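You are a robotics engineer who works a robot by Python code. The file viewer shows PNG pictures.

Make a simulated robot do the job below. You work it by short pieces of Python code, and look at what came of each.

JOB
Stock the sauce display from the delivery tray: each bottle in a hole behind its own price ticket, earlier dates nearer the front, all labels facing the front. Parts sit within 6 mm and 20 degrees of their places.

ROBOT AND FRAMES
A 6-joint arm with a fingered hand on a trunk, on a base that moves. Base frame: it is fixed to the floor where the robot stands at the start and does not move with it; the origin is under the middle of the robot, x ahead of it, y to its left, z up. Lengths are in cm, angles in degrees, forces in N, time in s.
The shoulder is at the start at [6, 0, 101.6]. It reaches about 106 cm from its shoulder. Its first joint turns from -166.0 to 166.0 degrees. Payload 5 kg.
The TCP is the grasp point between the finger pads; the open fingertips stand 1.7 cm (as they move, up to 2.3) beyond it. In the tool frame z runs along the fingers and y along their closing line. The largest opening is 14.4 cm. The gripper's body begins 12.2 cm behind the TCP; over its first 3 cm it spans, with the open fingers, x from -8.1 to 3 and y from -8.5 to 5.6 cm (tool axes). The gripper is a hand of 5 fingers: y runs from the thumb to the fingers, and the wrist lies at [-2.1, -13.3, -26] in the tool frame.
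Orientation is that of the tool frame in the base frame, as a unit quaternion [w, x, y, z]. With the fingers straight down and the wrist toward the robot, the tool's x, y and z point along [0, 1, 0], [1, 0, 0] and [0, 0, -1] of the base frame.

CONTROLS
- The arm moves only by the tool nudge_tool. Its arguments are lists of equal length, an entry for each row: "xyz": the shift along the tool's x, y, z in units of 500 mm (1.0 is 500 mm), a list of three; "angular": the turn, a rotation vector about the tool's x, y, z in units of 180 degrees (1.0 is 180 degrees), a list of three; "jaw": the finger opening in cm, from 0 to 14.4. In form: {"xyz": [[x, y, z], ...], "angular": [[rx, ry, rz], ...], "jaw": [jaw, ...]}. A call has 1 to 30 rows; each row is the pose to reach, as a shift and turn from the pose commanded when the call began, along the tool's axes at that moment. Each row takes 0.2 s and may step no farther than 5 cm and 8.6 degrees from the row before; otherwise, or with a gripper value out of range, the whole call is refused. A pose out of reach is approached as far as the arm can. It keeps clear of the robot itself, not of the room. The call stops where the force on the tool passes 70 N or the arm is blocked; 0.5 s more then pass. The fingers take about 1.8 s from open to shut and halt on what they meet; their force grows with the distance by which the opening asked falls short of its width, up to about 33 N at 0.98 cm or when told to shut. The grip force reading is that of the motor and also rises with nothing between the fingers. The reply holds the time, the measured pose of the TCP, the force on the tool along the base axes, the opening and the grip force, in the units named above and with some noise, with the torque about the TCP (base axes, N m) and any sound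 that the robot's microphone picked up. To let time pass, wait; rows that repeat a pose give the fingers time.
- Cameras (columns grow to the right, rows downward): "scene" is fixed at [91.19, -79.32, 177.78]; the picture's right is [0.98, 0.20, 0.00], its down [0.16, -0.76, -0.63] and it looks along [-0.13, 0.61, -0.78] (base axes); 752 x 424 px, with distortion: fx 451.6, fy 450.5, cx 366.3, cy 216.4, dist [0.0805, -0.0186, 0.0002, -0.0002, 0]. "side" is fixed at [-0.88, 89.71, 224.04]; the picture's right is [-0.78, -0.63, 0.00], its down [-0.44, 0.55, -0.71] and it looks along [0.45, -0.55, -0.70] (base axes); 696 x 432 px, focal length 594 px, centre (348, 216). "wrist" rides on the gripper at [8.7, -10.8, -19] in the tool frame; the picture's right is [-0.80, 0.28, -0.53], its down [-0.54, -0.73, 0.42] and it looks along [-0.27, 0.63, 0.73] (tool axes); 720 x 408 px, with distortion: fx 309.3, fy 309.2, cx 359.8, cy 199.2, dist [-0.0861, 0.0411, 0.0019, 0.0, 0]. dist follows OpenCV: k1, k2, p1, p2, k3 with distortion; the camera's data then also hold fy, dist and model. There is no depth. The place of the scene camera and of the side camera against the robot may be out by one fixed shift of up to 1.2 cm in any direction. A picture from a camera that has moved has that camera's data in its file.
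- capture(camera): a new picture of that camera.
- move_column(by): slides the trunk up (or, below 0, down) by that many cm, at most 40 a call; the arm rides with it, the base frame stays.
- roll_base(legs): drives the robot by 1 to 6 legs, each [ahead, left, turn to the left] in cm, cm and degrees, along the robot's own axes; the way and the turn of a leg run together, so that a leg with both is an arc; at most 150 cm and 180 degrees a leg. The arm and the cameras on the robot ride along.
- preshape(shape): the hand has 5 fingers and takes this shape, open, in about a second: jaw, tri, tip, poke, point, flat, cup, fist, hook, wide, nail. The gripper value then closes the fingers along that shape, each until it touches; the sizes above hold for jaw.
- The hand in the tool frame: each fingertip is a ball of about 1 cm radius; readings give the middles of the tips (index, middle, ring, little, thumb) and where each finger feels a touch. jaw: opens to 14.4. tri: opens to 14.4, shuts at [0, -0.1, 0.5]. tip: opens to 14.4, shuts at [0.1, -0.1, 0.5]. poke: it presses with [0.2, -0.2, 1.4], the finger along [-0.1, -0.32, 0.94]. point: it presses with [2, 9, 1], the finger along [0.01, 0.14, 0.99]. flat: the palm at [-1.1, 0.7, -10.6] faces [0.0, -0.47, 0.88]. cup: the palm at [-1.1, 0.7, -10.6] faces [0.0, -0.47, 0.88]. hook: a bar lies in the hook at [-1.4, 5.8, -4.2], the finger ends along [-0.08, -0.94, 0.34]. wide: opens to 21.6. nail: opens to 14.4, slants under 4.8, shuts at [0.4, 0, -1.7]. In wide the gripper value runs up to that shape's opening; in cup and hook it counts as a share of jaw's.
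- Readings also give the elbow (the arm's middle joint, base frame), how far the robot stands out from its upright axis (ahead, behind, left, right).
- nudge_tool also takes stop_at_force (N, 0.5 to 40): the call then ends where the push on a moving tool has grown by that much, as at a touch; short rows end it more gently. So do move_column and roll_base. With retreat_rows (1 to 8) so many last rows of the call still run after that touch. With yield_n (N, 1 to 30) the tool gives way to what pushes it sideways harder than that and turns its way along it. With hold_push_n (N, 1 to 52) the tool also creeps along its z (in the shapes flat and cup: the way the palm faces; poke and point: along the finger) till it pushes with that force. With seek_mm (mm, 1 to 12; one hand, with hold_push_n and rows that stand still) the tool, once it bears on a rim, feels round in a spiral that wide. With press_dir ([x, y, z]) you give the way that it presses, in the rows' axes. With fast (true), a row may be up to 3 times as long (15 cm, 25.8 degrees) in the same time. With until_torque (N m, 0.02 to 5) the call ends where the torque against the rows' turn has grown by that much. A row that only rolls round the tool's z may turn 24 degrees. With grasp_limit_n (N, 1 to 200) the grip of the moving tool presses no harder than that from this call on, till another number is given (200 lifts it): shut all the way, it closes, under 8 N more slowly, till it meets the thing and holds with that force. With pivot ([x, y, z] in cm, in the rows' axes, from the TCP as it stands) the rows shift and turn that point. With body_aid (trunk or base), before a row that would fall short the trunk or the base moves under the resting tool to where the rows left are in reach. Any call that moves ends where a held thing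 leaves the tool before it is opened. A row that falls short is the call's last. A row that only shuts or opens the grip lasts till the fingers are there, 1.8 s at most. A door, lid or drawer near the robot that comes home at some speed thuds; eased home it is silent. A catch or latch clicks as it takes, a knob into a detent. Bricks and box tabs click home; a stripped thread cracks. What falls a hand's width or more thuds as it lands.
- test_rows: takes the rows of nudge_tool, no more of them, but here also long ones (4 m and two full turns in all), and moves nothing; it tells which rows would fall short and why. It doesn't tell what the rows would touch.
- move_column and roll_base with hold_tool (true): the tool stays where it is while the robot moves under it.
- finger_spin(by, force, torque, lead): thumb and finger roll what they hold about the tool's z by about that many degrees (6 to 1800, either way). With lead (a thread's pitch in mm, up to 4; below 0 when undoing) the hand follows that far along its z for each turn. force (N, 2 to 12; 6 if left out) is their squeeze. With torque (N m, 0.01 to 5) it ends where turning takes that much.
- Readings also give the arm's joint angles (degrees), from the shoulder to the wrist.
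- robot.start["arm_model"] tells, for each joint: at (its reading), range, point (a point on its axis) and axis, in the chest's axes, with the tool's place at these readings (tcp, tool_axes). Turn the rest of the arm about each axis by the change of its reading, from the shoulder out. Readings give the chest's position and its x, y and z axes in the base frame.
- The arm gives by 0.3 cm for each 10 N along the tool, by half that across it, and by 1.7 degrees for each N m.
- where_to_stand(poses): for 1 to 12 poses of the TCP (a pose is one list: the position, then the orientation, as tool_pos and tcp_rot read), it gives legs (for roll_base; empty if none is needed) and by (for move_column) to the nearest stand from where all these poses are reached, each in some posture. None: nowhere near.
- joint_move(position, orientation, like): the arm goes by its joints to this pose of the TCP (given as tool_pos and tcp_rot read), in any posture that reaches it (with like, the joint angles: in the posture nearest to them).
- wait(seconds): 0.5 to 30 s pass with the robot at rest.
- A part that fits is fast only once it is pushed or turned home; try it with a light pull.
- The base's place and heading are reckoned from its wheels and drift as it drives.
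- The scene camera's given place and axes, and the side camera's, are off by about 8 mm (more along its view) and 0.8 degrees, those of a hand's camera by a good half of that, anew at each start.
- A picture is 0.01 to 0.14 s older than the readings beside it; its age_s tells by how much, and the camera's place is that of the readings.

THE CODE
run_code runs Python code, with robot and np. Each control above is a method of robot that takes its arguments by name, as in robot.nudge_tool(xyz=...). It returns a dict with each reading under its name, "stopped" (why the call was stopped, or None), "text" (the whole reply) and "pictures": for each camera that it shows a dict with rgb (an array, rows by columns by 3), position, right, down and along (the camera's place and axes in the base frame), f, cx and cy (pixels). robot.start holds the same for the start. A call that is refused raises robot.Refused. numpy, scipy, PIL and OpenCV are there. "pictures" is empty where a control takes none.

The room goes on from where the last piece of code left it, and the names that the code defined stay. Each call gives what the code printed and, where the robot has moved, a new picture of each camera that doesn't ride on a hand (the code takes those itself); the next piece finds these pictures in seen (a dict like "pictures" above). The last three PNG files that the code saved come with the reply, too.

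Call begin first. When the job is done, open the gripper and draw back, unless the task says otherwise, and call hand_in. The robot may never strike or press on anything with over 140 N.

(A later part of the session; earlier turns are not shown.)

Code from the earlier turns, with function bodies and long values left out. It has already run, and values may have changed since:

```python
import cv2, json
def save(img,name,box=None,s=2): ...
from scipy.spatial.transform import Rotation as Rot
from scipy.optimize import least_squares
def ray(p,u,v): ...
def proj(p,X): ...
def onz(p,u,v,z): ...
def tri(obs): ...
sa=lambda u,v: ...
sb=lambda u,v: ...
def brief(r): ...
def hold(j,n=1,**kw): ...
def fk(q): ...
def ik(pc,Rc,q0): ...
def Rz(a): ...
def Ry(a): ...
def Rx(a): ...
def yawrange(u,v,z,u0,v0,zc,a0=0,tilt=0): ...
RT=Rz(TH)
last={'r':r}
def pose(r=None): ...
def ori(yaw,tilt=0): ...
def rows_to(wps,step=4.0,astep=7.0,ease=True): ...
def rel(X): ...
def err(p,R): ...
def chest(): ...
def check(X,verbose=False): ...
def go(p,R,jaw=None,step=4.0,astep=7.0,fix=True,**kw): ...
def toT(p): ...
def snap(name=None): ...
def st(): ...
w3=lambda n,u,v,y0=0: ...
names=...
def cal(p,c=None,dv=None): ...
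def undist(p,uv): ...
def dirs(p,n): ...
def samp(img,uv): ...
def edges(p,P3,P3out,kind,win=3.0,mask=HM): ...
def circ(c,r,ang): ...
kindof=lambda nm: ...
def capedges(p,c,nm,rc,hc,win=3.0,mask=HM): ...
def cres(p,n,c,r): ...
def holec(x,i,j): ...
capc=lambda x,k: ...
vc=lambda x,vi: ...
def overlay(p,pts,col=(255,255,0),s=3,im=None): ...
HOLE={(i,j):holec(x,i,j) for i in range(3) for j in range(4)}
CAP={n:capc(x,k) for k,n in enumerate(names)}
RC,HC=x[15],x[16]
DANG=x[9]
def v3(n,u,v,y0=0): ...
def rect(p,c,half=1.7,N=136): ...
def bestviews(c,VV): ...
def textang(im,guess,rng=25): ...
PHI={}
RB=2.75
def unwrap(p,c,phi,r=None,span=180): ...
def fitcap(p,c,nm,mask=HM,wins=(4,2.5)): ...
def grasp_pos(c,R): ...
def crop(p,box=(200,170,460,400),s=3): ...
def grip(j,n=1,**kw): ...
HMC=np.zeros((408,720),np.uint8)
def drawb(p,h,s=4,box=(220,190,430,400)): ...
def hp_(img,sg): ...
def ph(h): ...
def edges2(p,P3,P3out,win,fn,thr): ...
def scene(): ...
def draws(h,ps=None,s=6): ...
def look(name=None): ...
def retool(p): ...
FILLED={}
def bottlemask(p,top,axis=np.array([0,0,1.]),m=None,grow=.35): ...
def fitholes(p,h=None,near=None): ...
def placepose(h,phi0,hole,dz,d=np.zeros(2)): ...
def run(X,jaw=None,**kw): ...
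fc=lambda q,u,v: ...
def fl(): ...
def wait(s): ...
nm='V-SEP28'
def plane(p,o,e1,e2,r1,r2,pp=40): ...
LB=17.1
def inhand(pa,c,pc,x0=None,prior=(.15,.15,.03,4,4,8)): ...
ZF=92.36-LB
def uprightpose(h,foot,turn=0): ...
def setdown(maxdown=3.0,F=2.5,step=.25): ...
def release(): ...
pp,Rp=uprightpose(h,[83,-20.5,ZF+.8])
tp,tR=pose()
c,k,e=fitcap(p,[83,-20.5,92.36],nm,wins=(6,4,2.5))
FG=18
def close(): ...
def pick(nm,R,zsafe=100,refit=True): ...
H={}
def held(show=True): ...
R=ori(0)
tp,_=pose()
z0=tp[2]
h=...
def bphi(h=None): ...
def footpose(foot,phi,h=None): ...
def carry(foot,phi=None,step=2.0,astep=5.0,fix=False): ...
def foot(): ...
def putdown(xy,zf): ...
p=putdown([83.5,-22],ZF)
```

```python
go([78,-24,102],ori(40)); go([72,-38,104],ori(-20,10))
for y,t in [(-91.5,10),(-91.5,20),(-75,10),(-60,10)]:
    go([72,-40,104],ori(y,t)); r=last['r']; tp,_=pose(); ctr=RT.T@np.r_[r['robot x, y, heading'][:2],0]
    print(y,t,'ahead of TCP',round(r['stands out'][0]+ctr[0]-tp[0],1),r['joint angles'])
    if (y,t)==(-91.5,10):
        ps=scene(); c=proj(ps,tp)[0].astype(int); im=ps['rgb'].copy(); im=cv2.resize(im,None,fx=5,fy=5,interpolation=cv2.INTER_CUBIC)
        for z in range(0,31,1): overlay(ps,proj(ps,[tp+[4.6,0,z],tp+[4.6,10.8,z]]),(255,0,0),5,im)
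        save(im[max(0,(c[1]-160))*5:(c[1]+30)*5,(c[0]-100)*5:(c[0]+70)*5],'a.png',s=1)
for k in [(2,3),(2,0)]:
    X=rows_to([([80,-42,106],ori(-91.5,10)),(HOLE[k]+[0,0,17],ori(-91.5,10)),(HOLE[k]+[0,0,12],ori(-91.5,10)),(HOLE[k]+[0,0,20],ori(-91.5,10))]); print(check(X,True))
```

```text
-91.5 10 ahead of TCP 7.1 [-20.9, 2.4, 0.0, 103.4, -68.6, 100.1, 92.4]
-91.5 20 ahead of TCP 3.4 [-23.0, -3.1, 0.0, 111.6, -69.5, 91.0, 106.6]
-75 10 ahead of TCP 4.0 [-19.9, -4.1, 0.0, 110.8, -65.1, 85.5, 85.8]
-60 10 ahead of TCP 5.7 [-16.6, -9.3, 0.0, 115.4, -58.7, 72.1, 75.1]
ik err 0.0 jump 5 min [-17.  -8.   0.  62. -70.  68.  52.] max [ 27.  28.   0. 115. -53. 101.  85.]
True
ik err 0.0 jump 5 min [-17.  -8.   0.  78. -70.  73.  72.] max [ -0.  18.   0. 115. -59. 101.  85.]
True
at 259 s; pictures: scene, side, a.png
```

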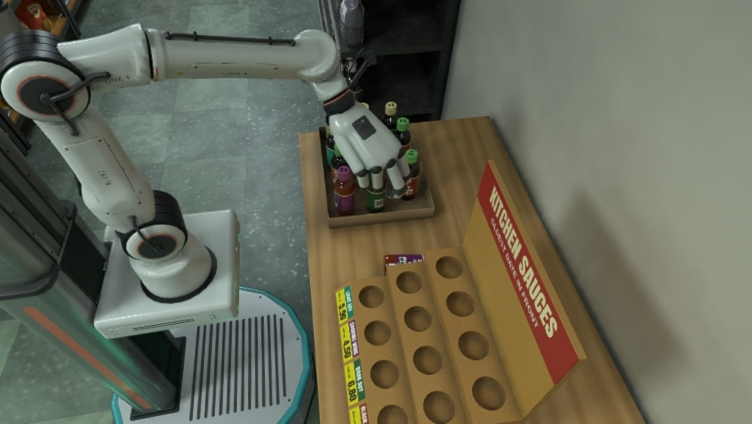

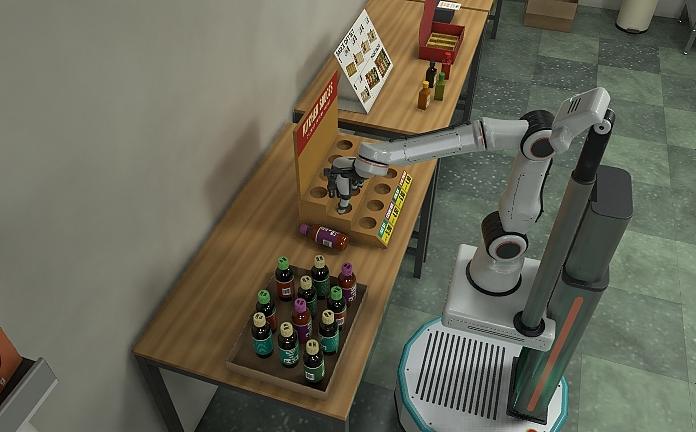

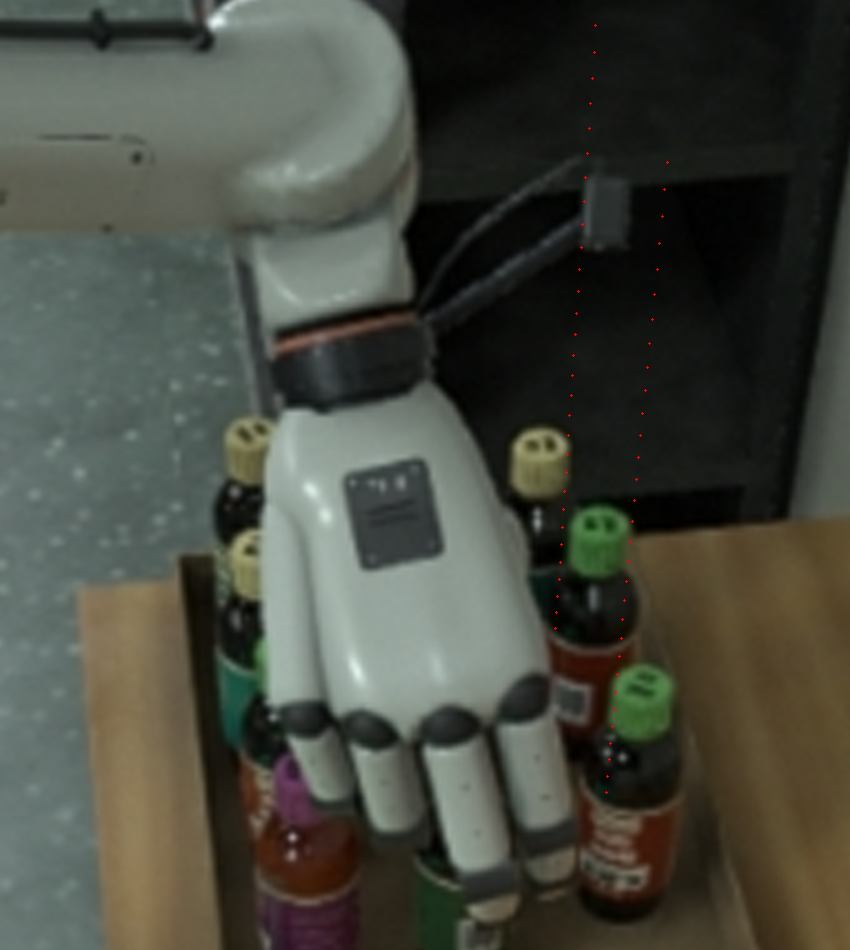

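```python
def hover(hole,dz=1.2,show=True):
    c=HOLE[hole]; d=np.zeros(2)
    for i in range(4):
        h=held(i==0); p=H['p']; fh=fitholes(p,h,hole)
        f=p['tp']+p['tR']@h['bot']; d=fh[0]; e=c[:2]+d-f[:2]; ax=(p['tR']@h['Rb'])[:,2]
        print(' hole shift',fh,'foot error',e,'height',round(f[2]-c[2],2),'lean',np.degrees(ax[:2]),'phi',round(bphi(),1))
        if np.linalg.norm(e)<.1 and np.degrees(np.linalg.norm(ax[:2]))<.8 and abs((bphi()-DANG+180)%360-180)<2: break
        if i==3: break
        cur=bphi(); tgt=cur+((DANG-cur+180)%360-180)
        run([footpose(np.r_[foot()[:2]+e*.9,c[2]+dz],tgt)])
    return e
nm='V-SEP28'; GD=1.7
psi=-83-(DANG-PHI[nm]); R=ori(psi,10); print(psi)
go([78,-28,103],R); pick(nm,R,99); f=CAP[nm]; held()
carry([f[0],f[1],ZF+1],step=1); h=held(); carry([f[0],f[1],81],step=1.5)
carry([82,-37,81],DANG); held(); st()
carry([84.3,-42,90.6]); carry([84.45,-52,90.6]); held(); st()
carry(HOLE[2,3]+[0,0,1.3],fix=True); st(); hover((2,3))
save(np.hstack([drawb(H['p'],H['h']),draws(H['h'])]),'a.png',s=1)
```

```text
-25.625520901193028
 refit [0.09 0.09 0.  ] 21 0.14
271.7 w 2.3 gf 12.4 Fz 0.39 I [1.23, 1.82, 0.43] M [-1.18, 2.1, 0.65] T [-0.02, -2.62, 0.49] touch [[0.77, 1.17, 0.47], [-0.8, 1.61, 1.41], None, None, [-0.07, -1.75, 0.36]]
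  top [ 0.34 -0.07 -1.27] bot [-2.61 -0.2  15.57] x [ 0.01 -0.06 -0.04  0.39  0.35  0.25] res 0.41 (1899, 367)
  top [ 0.27  0.03 -1.29] bot [-2.29 -0.59 15.6 ] x [ 0.04 -0.11 -0.03  2.27  1.3  -1.6 ] res 0.63 (1892, 357)
  top [ 0.33 -0.02 -1.35] bot [-2.25 -0.58 15.55] x [ 0.02 -0.05  0.03  2.12  1.16 -1.6 ] res 1.08 (1899, 329)
t 279.7 pos [ 81.97 -37.07  96.92] z [ 0.16 -0.01 -0.99] yaw -81.3 F [0.6, 0.3, -2.6] w 2.16 gf 17.9 q [-20.6, 18.5, 0.0, 94.0, -67.6, 87.2, 93.7] None
  top [ 0.31 -0.05 -1.33] bot [-2.57 -0.58 15.51] x [-0.02 -0.08  0.02  1.13  1.5  -2.22] res 1.07 (1899, 336)
t 285.2 pos [ 84.27 -52.26 106.29] z [ 0.15 -0.01 -0.99] yaw -81.3 F [0.9, -0.7, -3.2] w 2.18 gf 17.7 q [-4.0, 14.2, 0.0, 86.2, -64.7, 85.6, 73.0] None
t 291.1 pos [ 83.64 -83.78 106.35] z [ 0.17  0.   -0.99] yaw -81.3 F [0.2, 0.1, -2.6] w 2.18 gf 18.0 q [28.1, 24.0, 0.0, 72.8, -47.8, 64.4, 50.0] None
  top [ 0.31 -0.08 -1.37] bot [-2.44 -0.55 15.5 ] x [-0.04 -0.06  0.05  1.47  1.12 -2.  ] res 1.52 (1899, 341)
 hole shift (array([ 0.07, -0.04]), 81, 0.21) foot error [-0.11 -0.33] height 1.34 lean [-0.66 -0.15] phi -1.9
 hole shift (array([-0.08,  0.06]), 93, 0.15) foot error [-0.    0.09] height 1.0 lean [-0.01  0.21] phi -1.8
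at 292 s; pictures: scene, side, a.png
```

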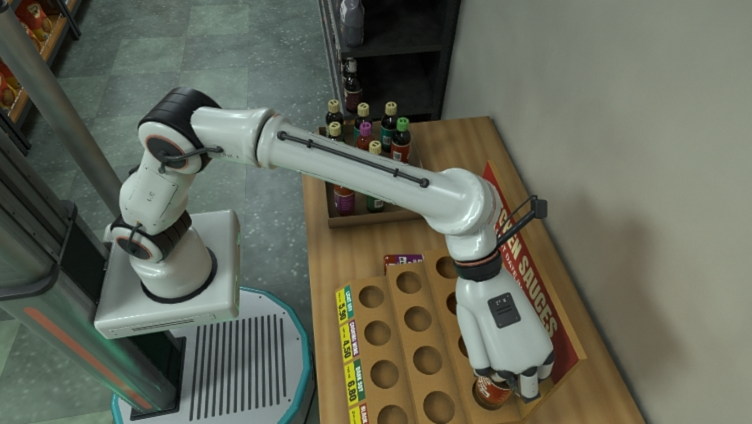

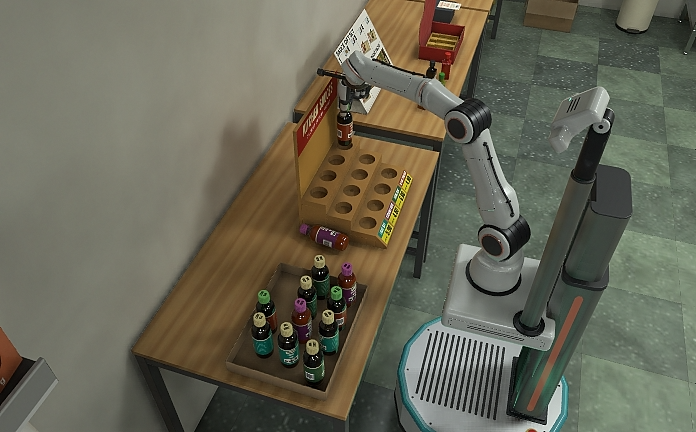

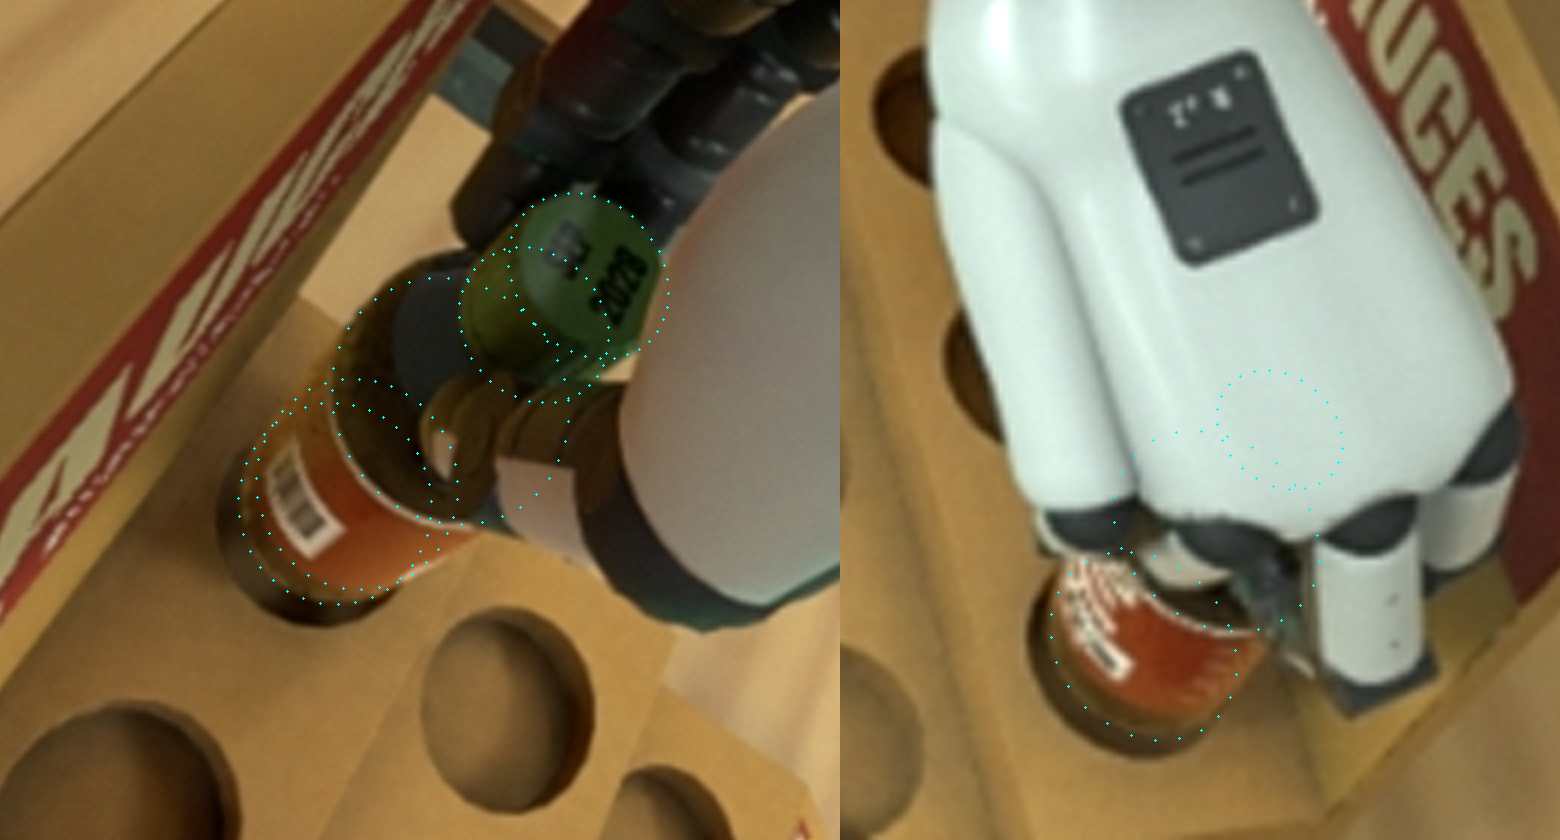

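```python
def insert(hole,depth=5.0,F=3):
    tp,tR=pose(); dz=foot()[2]-HOLE[hole][2]+depth
    r=run(rows_to([(tp-[0,0,dz],tR)],.35,5,ease=False)[:30],stop_at_force=F); wait(.5)
    d=foot()-HOLE[hole]; print(' foot rel. rim',d,'F',last['r']['mean force']); return d
d=insert((2,3)); h=held(); fl()
save(np.hstack([drawb(H['p'],H['h']),draws(H['h'])]),'a.png',s=1)
```

```text
STOPPED stopped in row 12: the force on the tool changed by as much as was asked; the commanded pose now lies on the row's line, as far along as the tool got
 foot rel. rim [ 0.17 -0.1  -2.27] F [0.41, -0.16, -1.87]
  top [ 0.38 -0.13 -1.42] bot [-2.46 -0.57 15.43] x [-0.06  0.    0.12  1.13  1.2  -2.94] res 1.43 (1899, 340)
295.1 w 2.13 gf 18.1 Fz -1.87 I [1.3, 1.7, 0.61] M [-1.25, 2.02, 0.46] T [-0.01, -2.53, 0.34] touch [[0.69, 1.25, 0.5], [-0.91, 1.27, 0.73], None, None, [-0.01, -1.71, 0.46]]
at 295 s; pictures: scene, side, a.png
```

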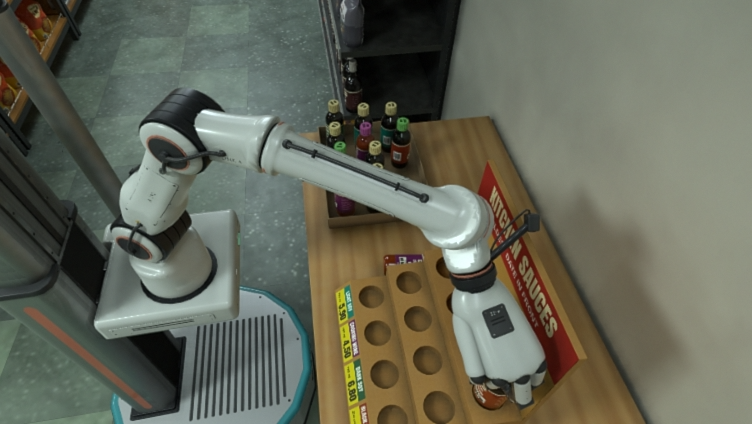

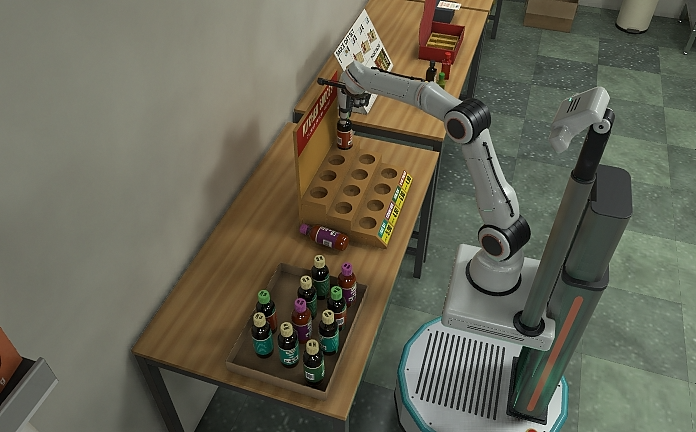

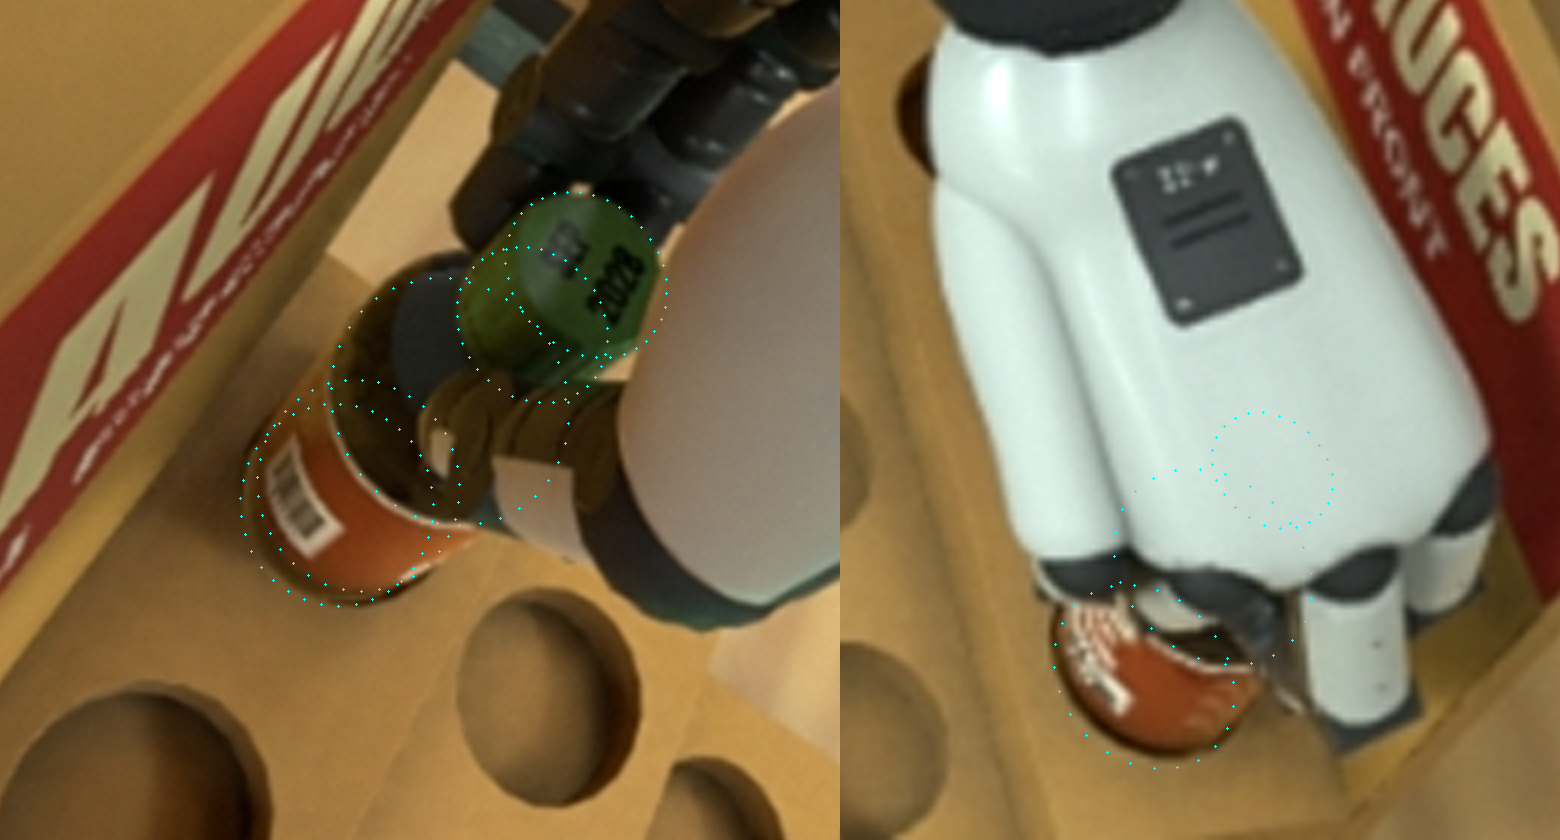

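```python
HD=2.3
def finish(hole,up=5.0):
    nm=H['nm']; phi=bphi()
    release(); tp,tR=pose(); go(tp+[0,0,up],tR,step=1.5,fix=False)
    top=HOLE[hole]+[0,0,LB-HD]; FILLED[hole]=top
    p=look(); c,k,e=fitcap(p,top,nm,wins=(5,3,2.5))
    if c is not None: print(' placed',nm,'off',c-top,k,e,'phi',textang(rect(p,c)[0],round(phi),20))
    else: print(' no cap fit')
    return p
p=finish((2,3)); tp,tR=pose(); go([76,-76,109],ori(-60,10)); p1=look(); go([70,-86,106],ori(-20,0)); p2=look()
top=FILLED[2,3]
for q in (p1,p2): print(fitcap(q,top,nm,wins=(5,3,2.5)), top)
save(np.hstack([crop(p,s=2),crop(p2,(120,40,380,270),2)]),'a.png',s=1.5)
```

```text
placed V-SEP28 off [ 0.1  -0.16  0.  ] 14 0.36 phi 0.0
(array([ 83.57, -83.82, 104.01]), 17, 0.1) [ 83.63 -83.84 104.01]
(array([ 83.68, -83.84, 104.01]), 34, 0.16) [ 83.63 -83.84 104.01]
at 304 s; pictures: scene, side, a.png
```

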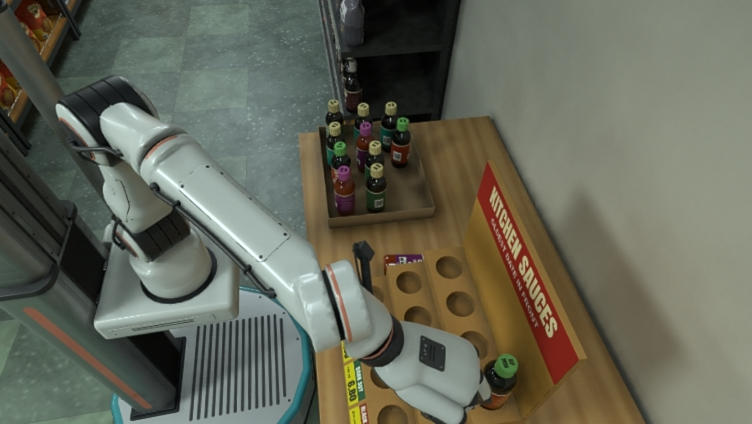

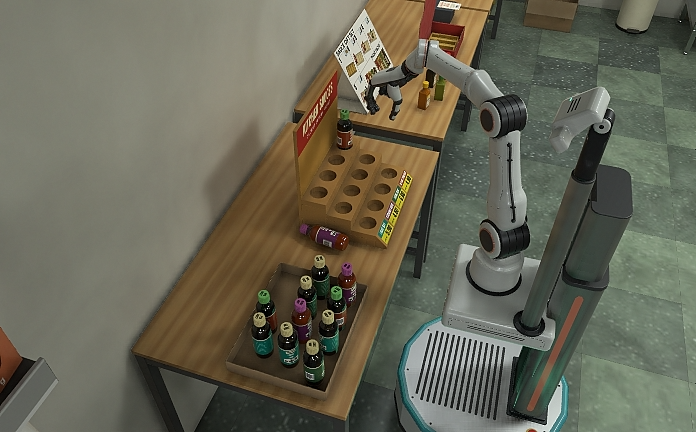

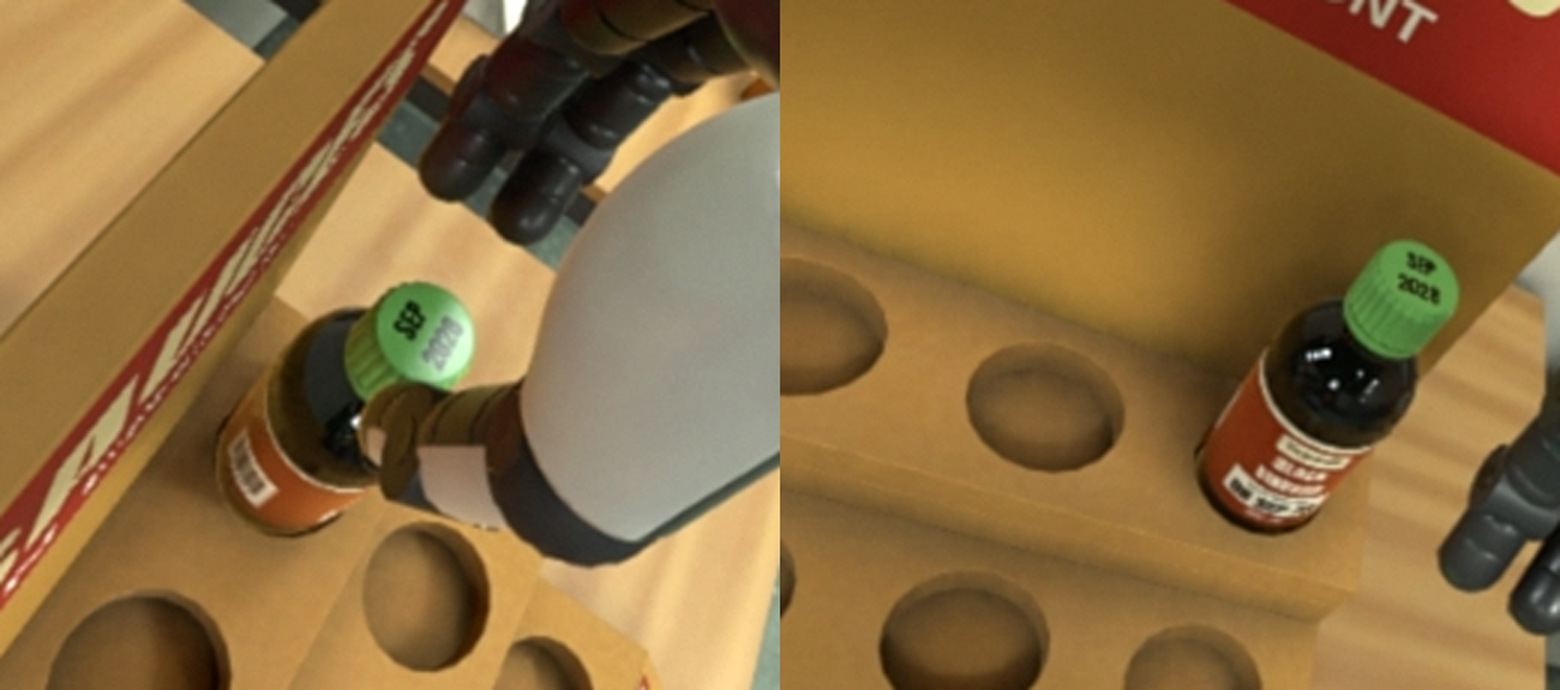

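```python
INTRAY=[n for n in names if n not in('W-MAR27','V-SEP28')]
chains=[[(1.2,3.5,.55,.9),(1.5,5.3,-1.3,1),(2,7.4,-3.8,1.1),(2.2,4.8,-9,1.2)],[(-1.2,3.5,.55,.9),(-1.1,5.4,-1.3,1),(-.9,7.6,-3.8,1.1),(-.6,4.8,-9,1.2)],
[(-3.5,-1,-7.9,1),(-3.4,.3,-4.8,1),(-3.3,3.8,-4.3,1.1),(-3.3,4.6,-9,1.2)],[(-5.1,-1.2,-8.8,1),(-5.7,.3,-5.8,1),(-6.4,3.2,-5.3,1.1),(-6.6,4,-10,1.3)],[(0,-3.55,.4,1),(0,-5.5,-2,1.2),(0,-6.8,-5.5,1.5),(0,-6,-10,2.5)]]
HP=np.vstack([np.linspace(a,b,5) for ch in chains for a,b in zip(ch[:-1],ch[1:])])
def obstacles(skip): return [(n,CAP[n]) for n in INTRAY if n!=skip]+[(k,t) for k,t in FILLED.items() if k!=skip]
def clear(p,R,skip=None):
    X=HP[:,:3]@R.T+p; best=(99,None)
    for n,c in obstacles(skip):
        rr=np.linalg.norm(X[:,:2]-c[:2],axis=1); dz=X[:,2]-c[2]
        d=np.minimum(np.hypot(np.maximum(rr-RC,0),np.maximum(dz,0)),np.hypot(np.maximum(rr-RB,0),np.maximum(dz+4.2,0)))-HP[:,3]
        if d.min()<best[0]: best=(round(float(d.min()),1),n)
    return best
def scan(nm,tilt=0,c=None):
    c=CAP[nm] if c is None else c
    print(nm,{y:clear(grasp_pos(c,ori(y,tilt)),ori(y,tilt),nm)[0] for y in range(-90,131,10)})
def gapline(a,b,skip):
    a=np.array(a[:2]);b=np.array(b[:2]);S=np.linspace(a,b,50)
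    return min([(round(float(np.linalg.norm(S-c[:2],axis=1).min()-2*RB),1),str(n)) for n,c in obstacles(skip)])
_carry=carry
def carry(f,phi=None,**kw):
    g=gapline(foot(),f,H['nm'])
    if g[0]<1.0: raise RuntimeError('too near %s'%(g,))
    _carry(f,phi,**kw)
def lift(z):
    f=foot(); carry([f[0],f[1],f[2]+1.2],step=1); h=held()
    if abs(h['x'][3:5]).max()>5 or h['x'][2]<-.4: raise RuntimeError('poor grip')
    if z>f[2]+1.6: carry([f[0],f[1],z],step=1.5)
def prepick(nm,R,z=99):
    g=grasp_pos(CAP[nm],R); print(nm,'hand clearance',clear(g,R,nm)); pick(nm,R,z); held(False)
nm='D-MAY28'; scan(nm); scan(nm,10,np.array([83.5,-23,92.36]))
go([68,-66,108],ori(-10)); go([70,-40,104],ori(20)); GD=1.8
prepick(nm,ori(40),99); lift(ZF+1.3); carry([83.5,-23,ZF+1.3]); carry([83.5,-23,ZF+1.3],bphi()-85); held()
p=putdown([83.5,-23],ZF); save(crop(p),'a.png',s=1)
```

```text
D-MAY28 {-90: 1.0, -80: 1.5, -70: 2.2, -60: 3.0, -50: 3.6, -40: 2.7, -30: 1.9, -20: 1.3, -10: 0.9, 0: 0.8, 10: 1.1, 20: 1.8, 30: 2.5, 40: 1.9, 50: 1.0, 60: 0.4, 70: 0.2, 80: 0.5, 90: 0.2, 100: 0.3, 110: 0.9, 120: 1.8, 130: 2.3}
D-MAY28 {-90: 5.6, -80: 4.7, -70: 3.8, -60: 3.2, -50: 2.8, -40: 2.7, -30: 3.0, -20: 3.5, -10: 4.2, 0: 5.0, 10: 5.7, 20: 6.2, 30: 6.8, 40: 7.3, 50: 6.7, 60: 5.8, 70: 5.2, 80: 5.0, 90: 4.8, 100: 4.3, 110: 3.3, 120: 2.5, 130: 2.1}
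D-MAY28 hand clearance (1.9, 'D-APR27')
 refit [0.1  0.05 0.  ] 29 0.14
320.7 w 1.83 gf 17.9 Fz 0.26 I [1.27, 1.64, 0.57] M [-1.21, 1.62, 0.57] T [-0.04, -2.68, 0.33] touch [[0.98, 1.01, 0.67], [-0.67, 0.96, 0.69], None, None, [0.11, -1.9, 0.42]]
  top [-0.86  1.29  1.2 ] bot [ 0.59 -0.99 18.09] x [ 1.56  0.12 -2.35 -0.92  9.08 -1.09] res 1.52 (2342, 387)
Traceback (most recent call last):
  File "code35", line 32, in <module>
    prepick(nm,ori(40),99); lift(ZF+1.3); carry([83.5,-23,ZF+1.3]); carry([83.5,-23,ZF+1.3],bphi()-85); held()
                            ~~~~^^^^^^^^
  File "code35", line 26, in lift
    if abs(h['x'][3:5]).max()>5 or h['x'][2]<-.4: raise RuntimeError('poor grip')
                                                  ^^^^^^^^^^^^^^^^^^^^^^^^^^^^^^^
RuntimeError: poor grip
at 322 s; pictures: scene, side
```

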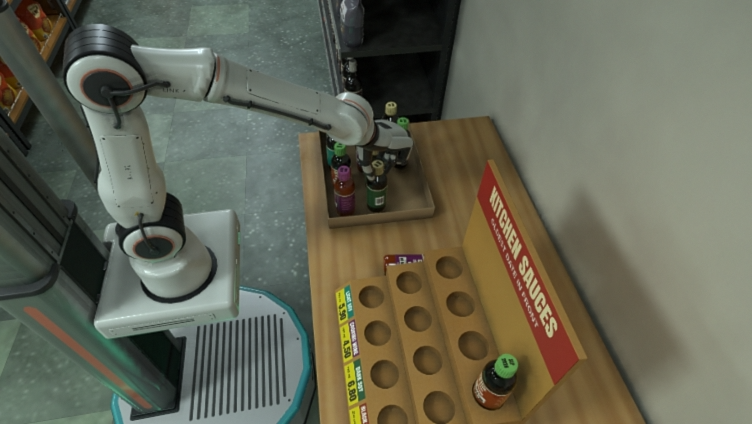

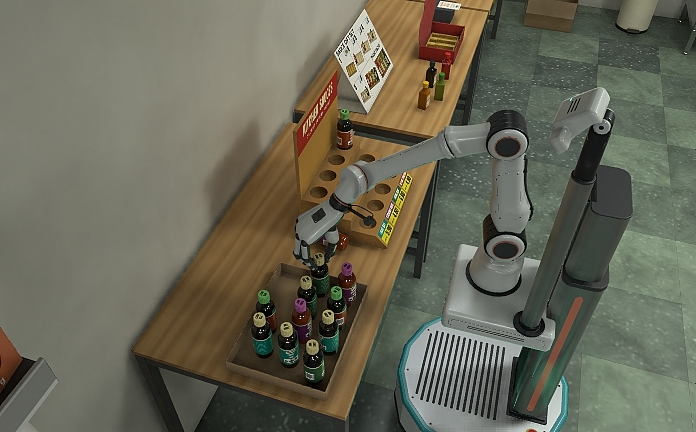

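```python
wait(.5); st(); fl(); p=look()
ps=scene(); c=proj(ps,pose()[0])[0].astype(int)
save(np.hstack([crop(H['pa'],(250,190,420,370),4),crop(H['p'],(250,190,420,370),4),cv2.resize(ps['rgb'][c[1]-40:c[1]+50,c[0]-35:c[0]+35],None,fx=8,fy=8,interpolation=cv2.INTER_CUBIC)]),'a.png',s=1)
```

```text
t 322.8 pos [ 73.91 -25.28  92.2 ] z [-0.  0. -1.] yaw 39.7 F [0.1, 0.3, -3.1] w 1.83 gf 18.1 q [-9.8, 3.3, 0.0, 118.7, 28.5, 35.0, -67.2] None
322.8 w 1.83 gf 18.1 Fz -3.61 I [1.36, 1.69, 0.5] M [-1.21, 1.62, 0.57] T [-0.14, -2.7, 0.37] touch [[0.93, 1.15, 0.62], [-0.79, 0.98, 0.57], None, None, [0.12, -1.88, 0.41]]
at 323 s; pictures: scene, side, a.png
```

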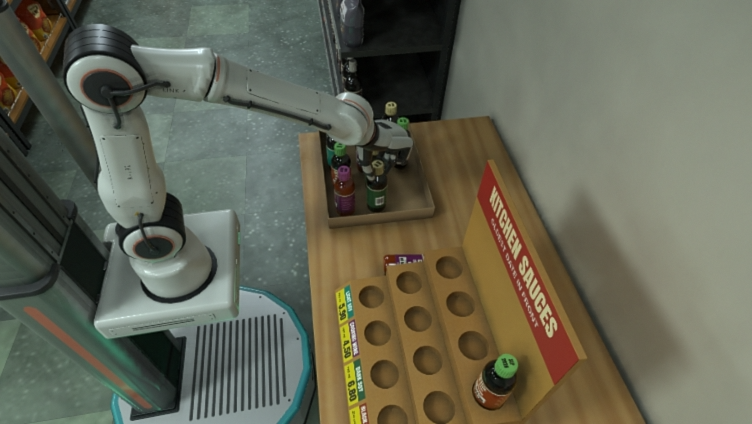

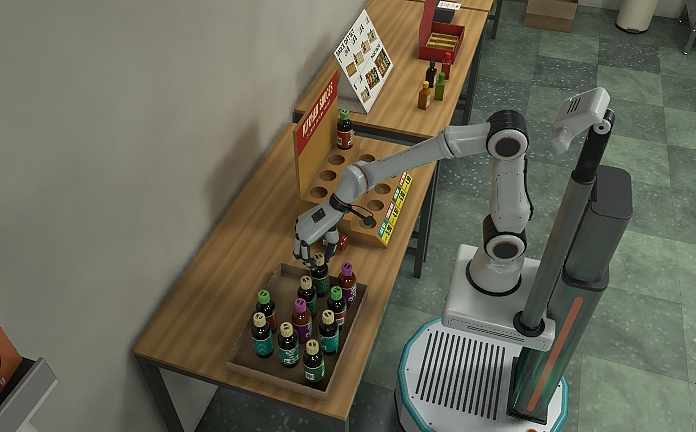

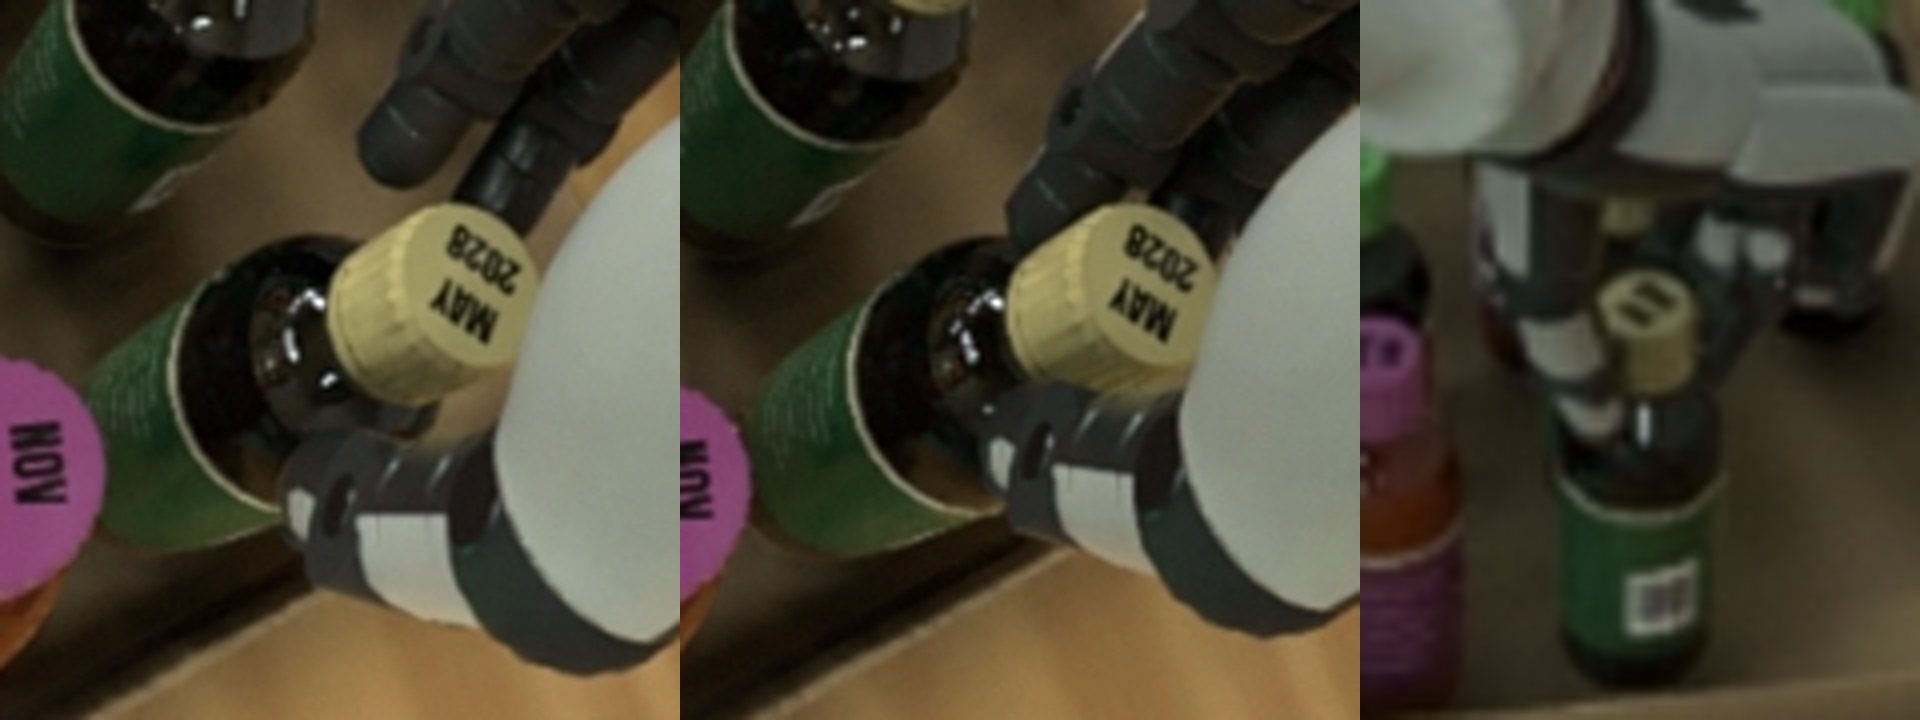

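```python
def occl(p,nm,c):
    m=HMC.copy(); d0=np.linalg.norm(p['position'][:2]-c[:2]); an=np.radians(np.arange(0,360,20))
    for n,t in obstacles(nm):
        if np.linalg.norm(t[:2]-c[:2])>16 or np.linalg.norm(p['position'][:2]-t[:2])>d0+1: continue
        for r_,a,b in ((RC,0,4),(RB,4,12)):
            X=np.vstack([circ(t-[0,0,a],r_+.45,an),circ(t-[0,0,b],r_+.45,an)]); w=X-p['position']
            if (w@p['along']).min()<3 or np.abs((w@p['right'])/(w@p['along'])).max()>2.2: continue
            if t[2]-a<c[2]-15: continue
            cv2.fillConvexPoly(m,cv2.convexHull(proj(p,X).round().astype(np.int32)),1)
    return m
def inhand(pa,c,pc,x0=None,prior=(.15,.15,.03,4,4,8)):
    a0=np.arctan2(*(pa['position'][:2]-c[:2])[::-1])
    th,zz=np.meshgrid(a0+np.radians(np.linspace(-58,58,40)),np.linspace(6.0,14.6,60))
    L=np.c_[RB*np.cos(th).ravel(),RB*np.sin(th).ravel(),-zz.ravel()]
    gx,gy=np.meshgrid(np.linspace(-1.3,1.3,26),np.linspace(-1.3,1.3,26)); m=np.hypot(gx,gy)<1.25
    Tp=np.c_[gx[m],gy[m],0*gx[m]]
    M=np.vstack([L,Tp]); iscap=np.arange(len(M))>=len(L)
    Rrel=pc['tR']@pa['tR'].T; piv=np.array([0,0,-GD])
    def pts(x,M):
        X=(M-piv)@Rot.from_rotvec(np.radians(x[3:])).as_matrix().T+piv+x[:3]+c
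        return (X-pa['tp'])@Rrel.T+pc['tp']
    x0=np.zeros(6) if x0 is None else np.array(x0,float)
    ua=proj(pa,M+c); uc=proj(pc,pts(x0,M))
    ok=np.ones(len(M),bool)
    if '_occ' not in pa: pa['_occ']=occl(pa,H['nm'],c)
    for u,mk in ((ua,pa['_occ']),(uc,occl(pc,H['nm'],pts(x0,np.zeros((1,3)))[0]))):
        ai=np.clip(u.round().astype(int),0,[719,407]); ok&=np.where(iscap,HMC[ai[:,1],ai[:,0]],mk[ai[:,1],ai[:,0]])==0
    M=M[ok];ua=ua[ok];iscap=iscap[ok]; x=x0.copy()
    for sg in (1.5,1.0,.6):
        A=hp_(pa['rgb'],sg);B=hp_(pc['rgb'],sg); Ia=samp(A,ua)
        def f(x):
            Ib=samp(B,proj(pc,pts(x,M))); out=[]
            for k in (iscap,~iscap):
                if k.sum()<10: continue
                out.append((Ib[k]*(Ia[k].std()/Ib[k].std())-Ia[k]).ravel()/.04)
            return np.r_[np.concatenate(out),np.repeat((x-x0)/prior,10)]
        s=least_squares(f,x,loss='soft_l1',x_scale=[.1,.1,.1,1,1,1],jac=lambda x:np.stack([(f(x+d)-f(x-d))/(2*d.sum()) for d in np.diag([.02,.02,.02,.1,.1,.2])],1),max_nfev=25); x=s.x
    top,bot=pts(x,np.array([[0,0,0],[0,0,-LB]]))
    tl=lambda X:pc['tR'].T@(X-pc['tp'])
    Rb=pc['tR'].T@Rrel@Rot.from_rotvec(np.radians(x[3:])).as_matrix()
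    return dict(top=tl(top),bot=tl(bot),Rb=Rb,x=x,res=round(float(np.mean(abs(s.fun))),2),n=(int((~iscap).sum()),int(iscap.sum())))
def held(show=True):
    p=look(); h=inhand(H['pa'],H['c'],p,H['x'],(.15,.15,.06,4,4,8)); H['p']=p
    if show: ph(h)
    if abs(h['x'][:3]).max()>.45 or abs(h['x'][3:5]).max()>4.5:
        ph(h); save(np.hstack([drawb(p,h),draws(h)]),'warn.png',s=1); raise RuntimeError('bottle shifted or fit failed')
    H['x']=h['x']; H['h']=h
    return h
H['x']=np.zeros(6); h=held(); print(foot())
carry([83.5,-23,ZF+1.3]); held(); carry([83.5,-23,ZF+1.3],bphi()-85); held()
p=putdown([83.5,-23],ZF); save(crop(p),'a.png',s=1)
```

```text
top [ 0.26 -0.22 -1.17] bot [ 0.05 -0.38 15.93] x [-0.04  0.02 -0.   -0.62  0.05  0.47] res 0.59 (1663, 389)
[ 73.57 -25.44  76.27]
  top [ 0.25 -0.19 -1.11] bot [ 0.2  -0.31 15.99] x [-0.01  0.05 -0.06 -0.09  0.29 -0.02] res 0.67 (1659, 386)
  top [ 0.25 -0.18 -1.09] bot [ 0.16 -0.36 16.01] x [-0.    0.04 -0.08 -0.34  0.36  1.  ] res 0.89 (1663, 386)
STOPPED stopped in row 5: the force on the tool changed by as much as was asked; the commanded pose now lies on the row's line, as far along as the tool got
 down: foot [ 83.41 -23.16  75.17] F [0.18, 0.36, -2.3]
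 stands at [ 83.33 -22.82  92.36] 17 0.11 phi 131.87958540978218 expected 133.4
at 337 s; pictures: scene, side, a.png
```

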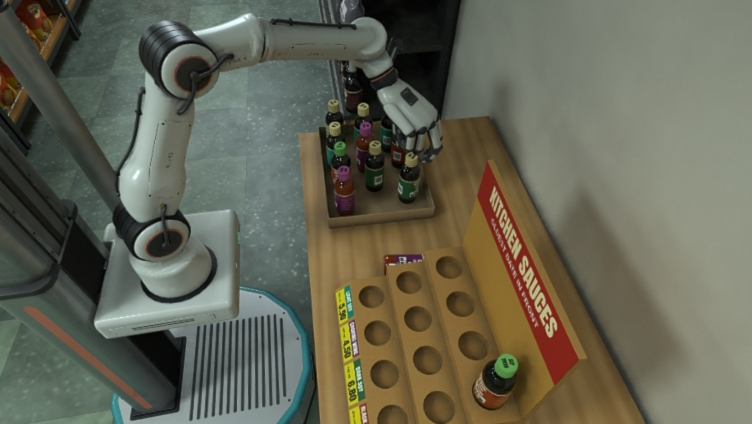

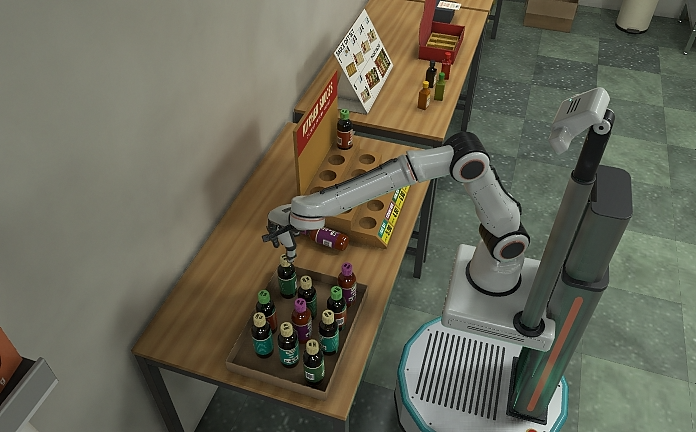

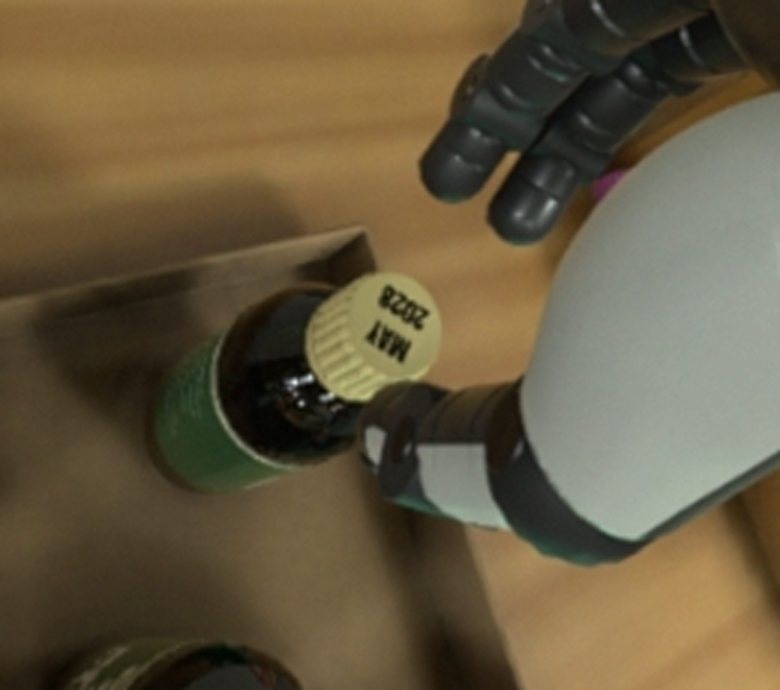

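```python
def release():
    grip(3.3,1); grip(4.4,2)
def finish(hole,up=5.0):
    nm=H['nm']; phi=(bphi()+180)%360-180
    release(); tp,tR=pose(); go(tp+[0,0,up],tR,step=1.5,fix=False); grip(5.0,1)
    top=HOLE[hole]+[0,0,LB-HD]; FILLED[hole]=top; INTRAY.remove(nm) if nm in INTRAY else None
    p=look(); c,k,e=fitcap(p,top,nm,wins=(5,3,2.5))
    if c is not None: print(' placed',nm,'off',c-top,k,e,'phi',textang(rect(p,c)[0],round(phi),20))
    else: print(' no cap fit')
    return p
_putdown=putdown
def putdown(xy,zf):
    p=_putdown(xy,zf); grip(5.0,1); return p
def seat(hole):
    e=hover(hole)
    if np.linalg.norm(e)>.25: raise RuntimeError('not centred')
    d=insert(hole,3.2)
    if d[2]>-2.0: save(np.hstack([drawb(look(),H['h']),draws(H['h'])]),'warn.png',s=1); raise RuntimeError('stopped high')
    return finish(hole)
def torow(hole):
    c=HOLE[hole]; c0=HOLE[hole[0],0]; z=c[2]+1.3
    carry([c0[0]+.3,-42,z]); held(); 
    pp,Rp=footpose(c+[0,0,-HD],bphi()); print(' place: yaw',round(np.degrees(np.arctan2(Rp[1,1],Rp[0,1]))),'clearance',clear(pp,Rp))
    carry(c+[0,0,1.3],fix=True)
nm='D-MAY28'; GD=1.65
psi=-82-(DANG-PHI[nm]); R=ori(psi,10); print(psi)
go([83,-23,100],ori(0,5)); prepick(nm,R); lift(81)
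carry([82,-37,81]); carry([82,-37,81],DANG); held(); st()
torow((2,2)); p=seat((2,2))
save(np.hstack([drawb(H['p'],H['h']),crop(p,(220,190,430,400),4)]),'a.png',s=1)
go([74,-68,110],ori(-60,10))
```

```text
51.375164203622944
D-MAY28 hand clearance (6.3, 'V-DEC27')
 refit [-0.1   0.04  0.  ] 24 0.13
353.0 w 2.12 gf 16.9 Fz 0.18 I [1.31, 1.49, 0.52] M [-1.31, 1.76, 0.62] T [-0.02, -2.72, 0.47] touch [[0.61, 0.89, 0.42], [-0.99, 1.29, 1.21], None, None, [0.02, -1.92, 0.36]]
  top [ 0.34 -0.13 -1.23] bot [-2.4  -0.63 15.65] x [ 0.11 -0.   -0.02 -0.88  1.45 -3.06] res 0.52 (1973, 392)
  top [ 0.34 -0.23 -1.31] bot [-2.39 -0.62 15.56] x [ 0.06 -0.08  0.06 -0.57  1.28 -3.37] res 0.86 (1973, 375)
t 368.4 pos [ 81.84 -37.3   96.97] z [ 0.16  0.01 -0.99] yaw -79.0 F [0.1, -1.2, -2.8] w 2.18 gf 18.1 q [-19.8, 16.7, 0.0, 96.1, -66.0, 83.6, 93.3] None
  top [ 0.34 -0.24 -1.32] bot [-2.36 -0.6  15.56] x [ 0.06 -0.08  0.06 -0.47  1.3  -3.02] res 0.87 (1973, 370)
 place: yaw -79 clearance (0.3, (2, 3))
  top [ 0.4  -0.26 -1.32] bot [-2.55 -0.7  15.52] x [ 0.01 -0.08  0.08 -1.2   0.78 -3.7 ] res 1.17 (1973, 370)
 hole shift (array([-0.06, -0.03]), 93, 0.15) foot error [ 0.26 -0.35] height 1.36 lean [ 0.9 -0.2] phi -1.9
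 hole shift (array([ 0.06, -0.08]), 102, 0.16) foot error [ 0.08 -0.15] height 1.44 lean [-0.11 -0.09] phi -1.2
 hole shift (array([-0.1 ,  0.01]), 102, 0.15) foot error [-0.07  0.06] height 1.36 lean [0.06 0.35] phi -1.6
STOPPED stopped in row 12: the force on the tool changed by as much as was asked; the commanded pose now lies on the row's line, as far along as the tool got
 foot rel. rim [ 0.14 -0.13 -2.18] F [0.16, -0.21, -2.24]
 placed D-MAY28 off [-0.13  0.03  0.  ] 24 0.22 phi 0.0
at 389 s; pictures: scene, side, a.png
```

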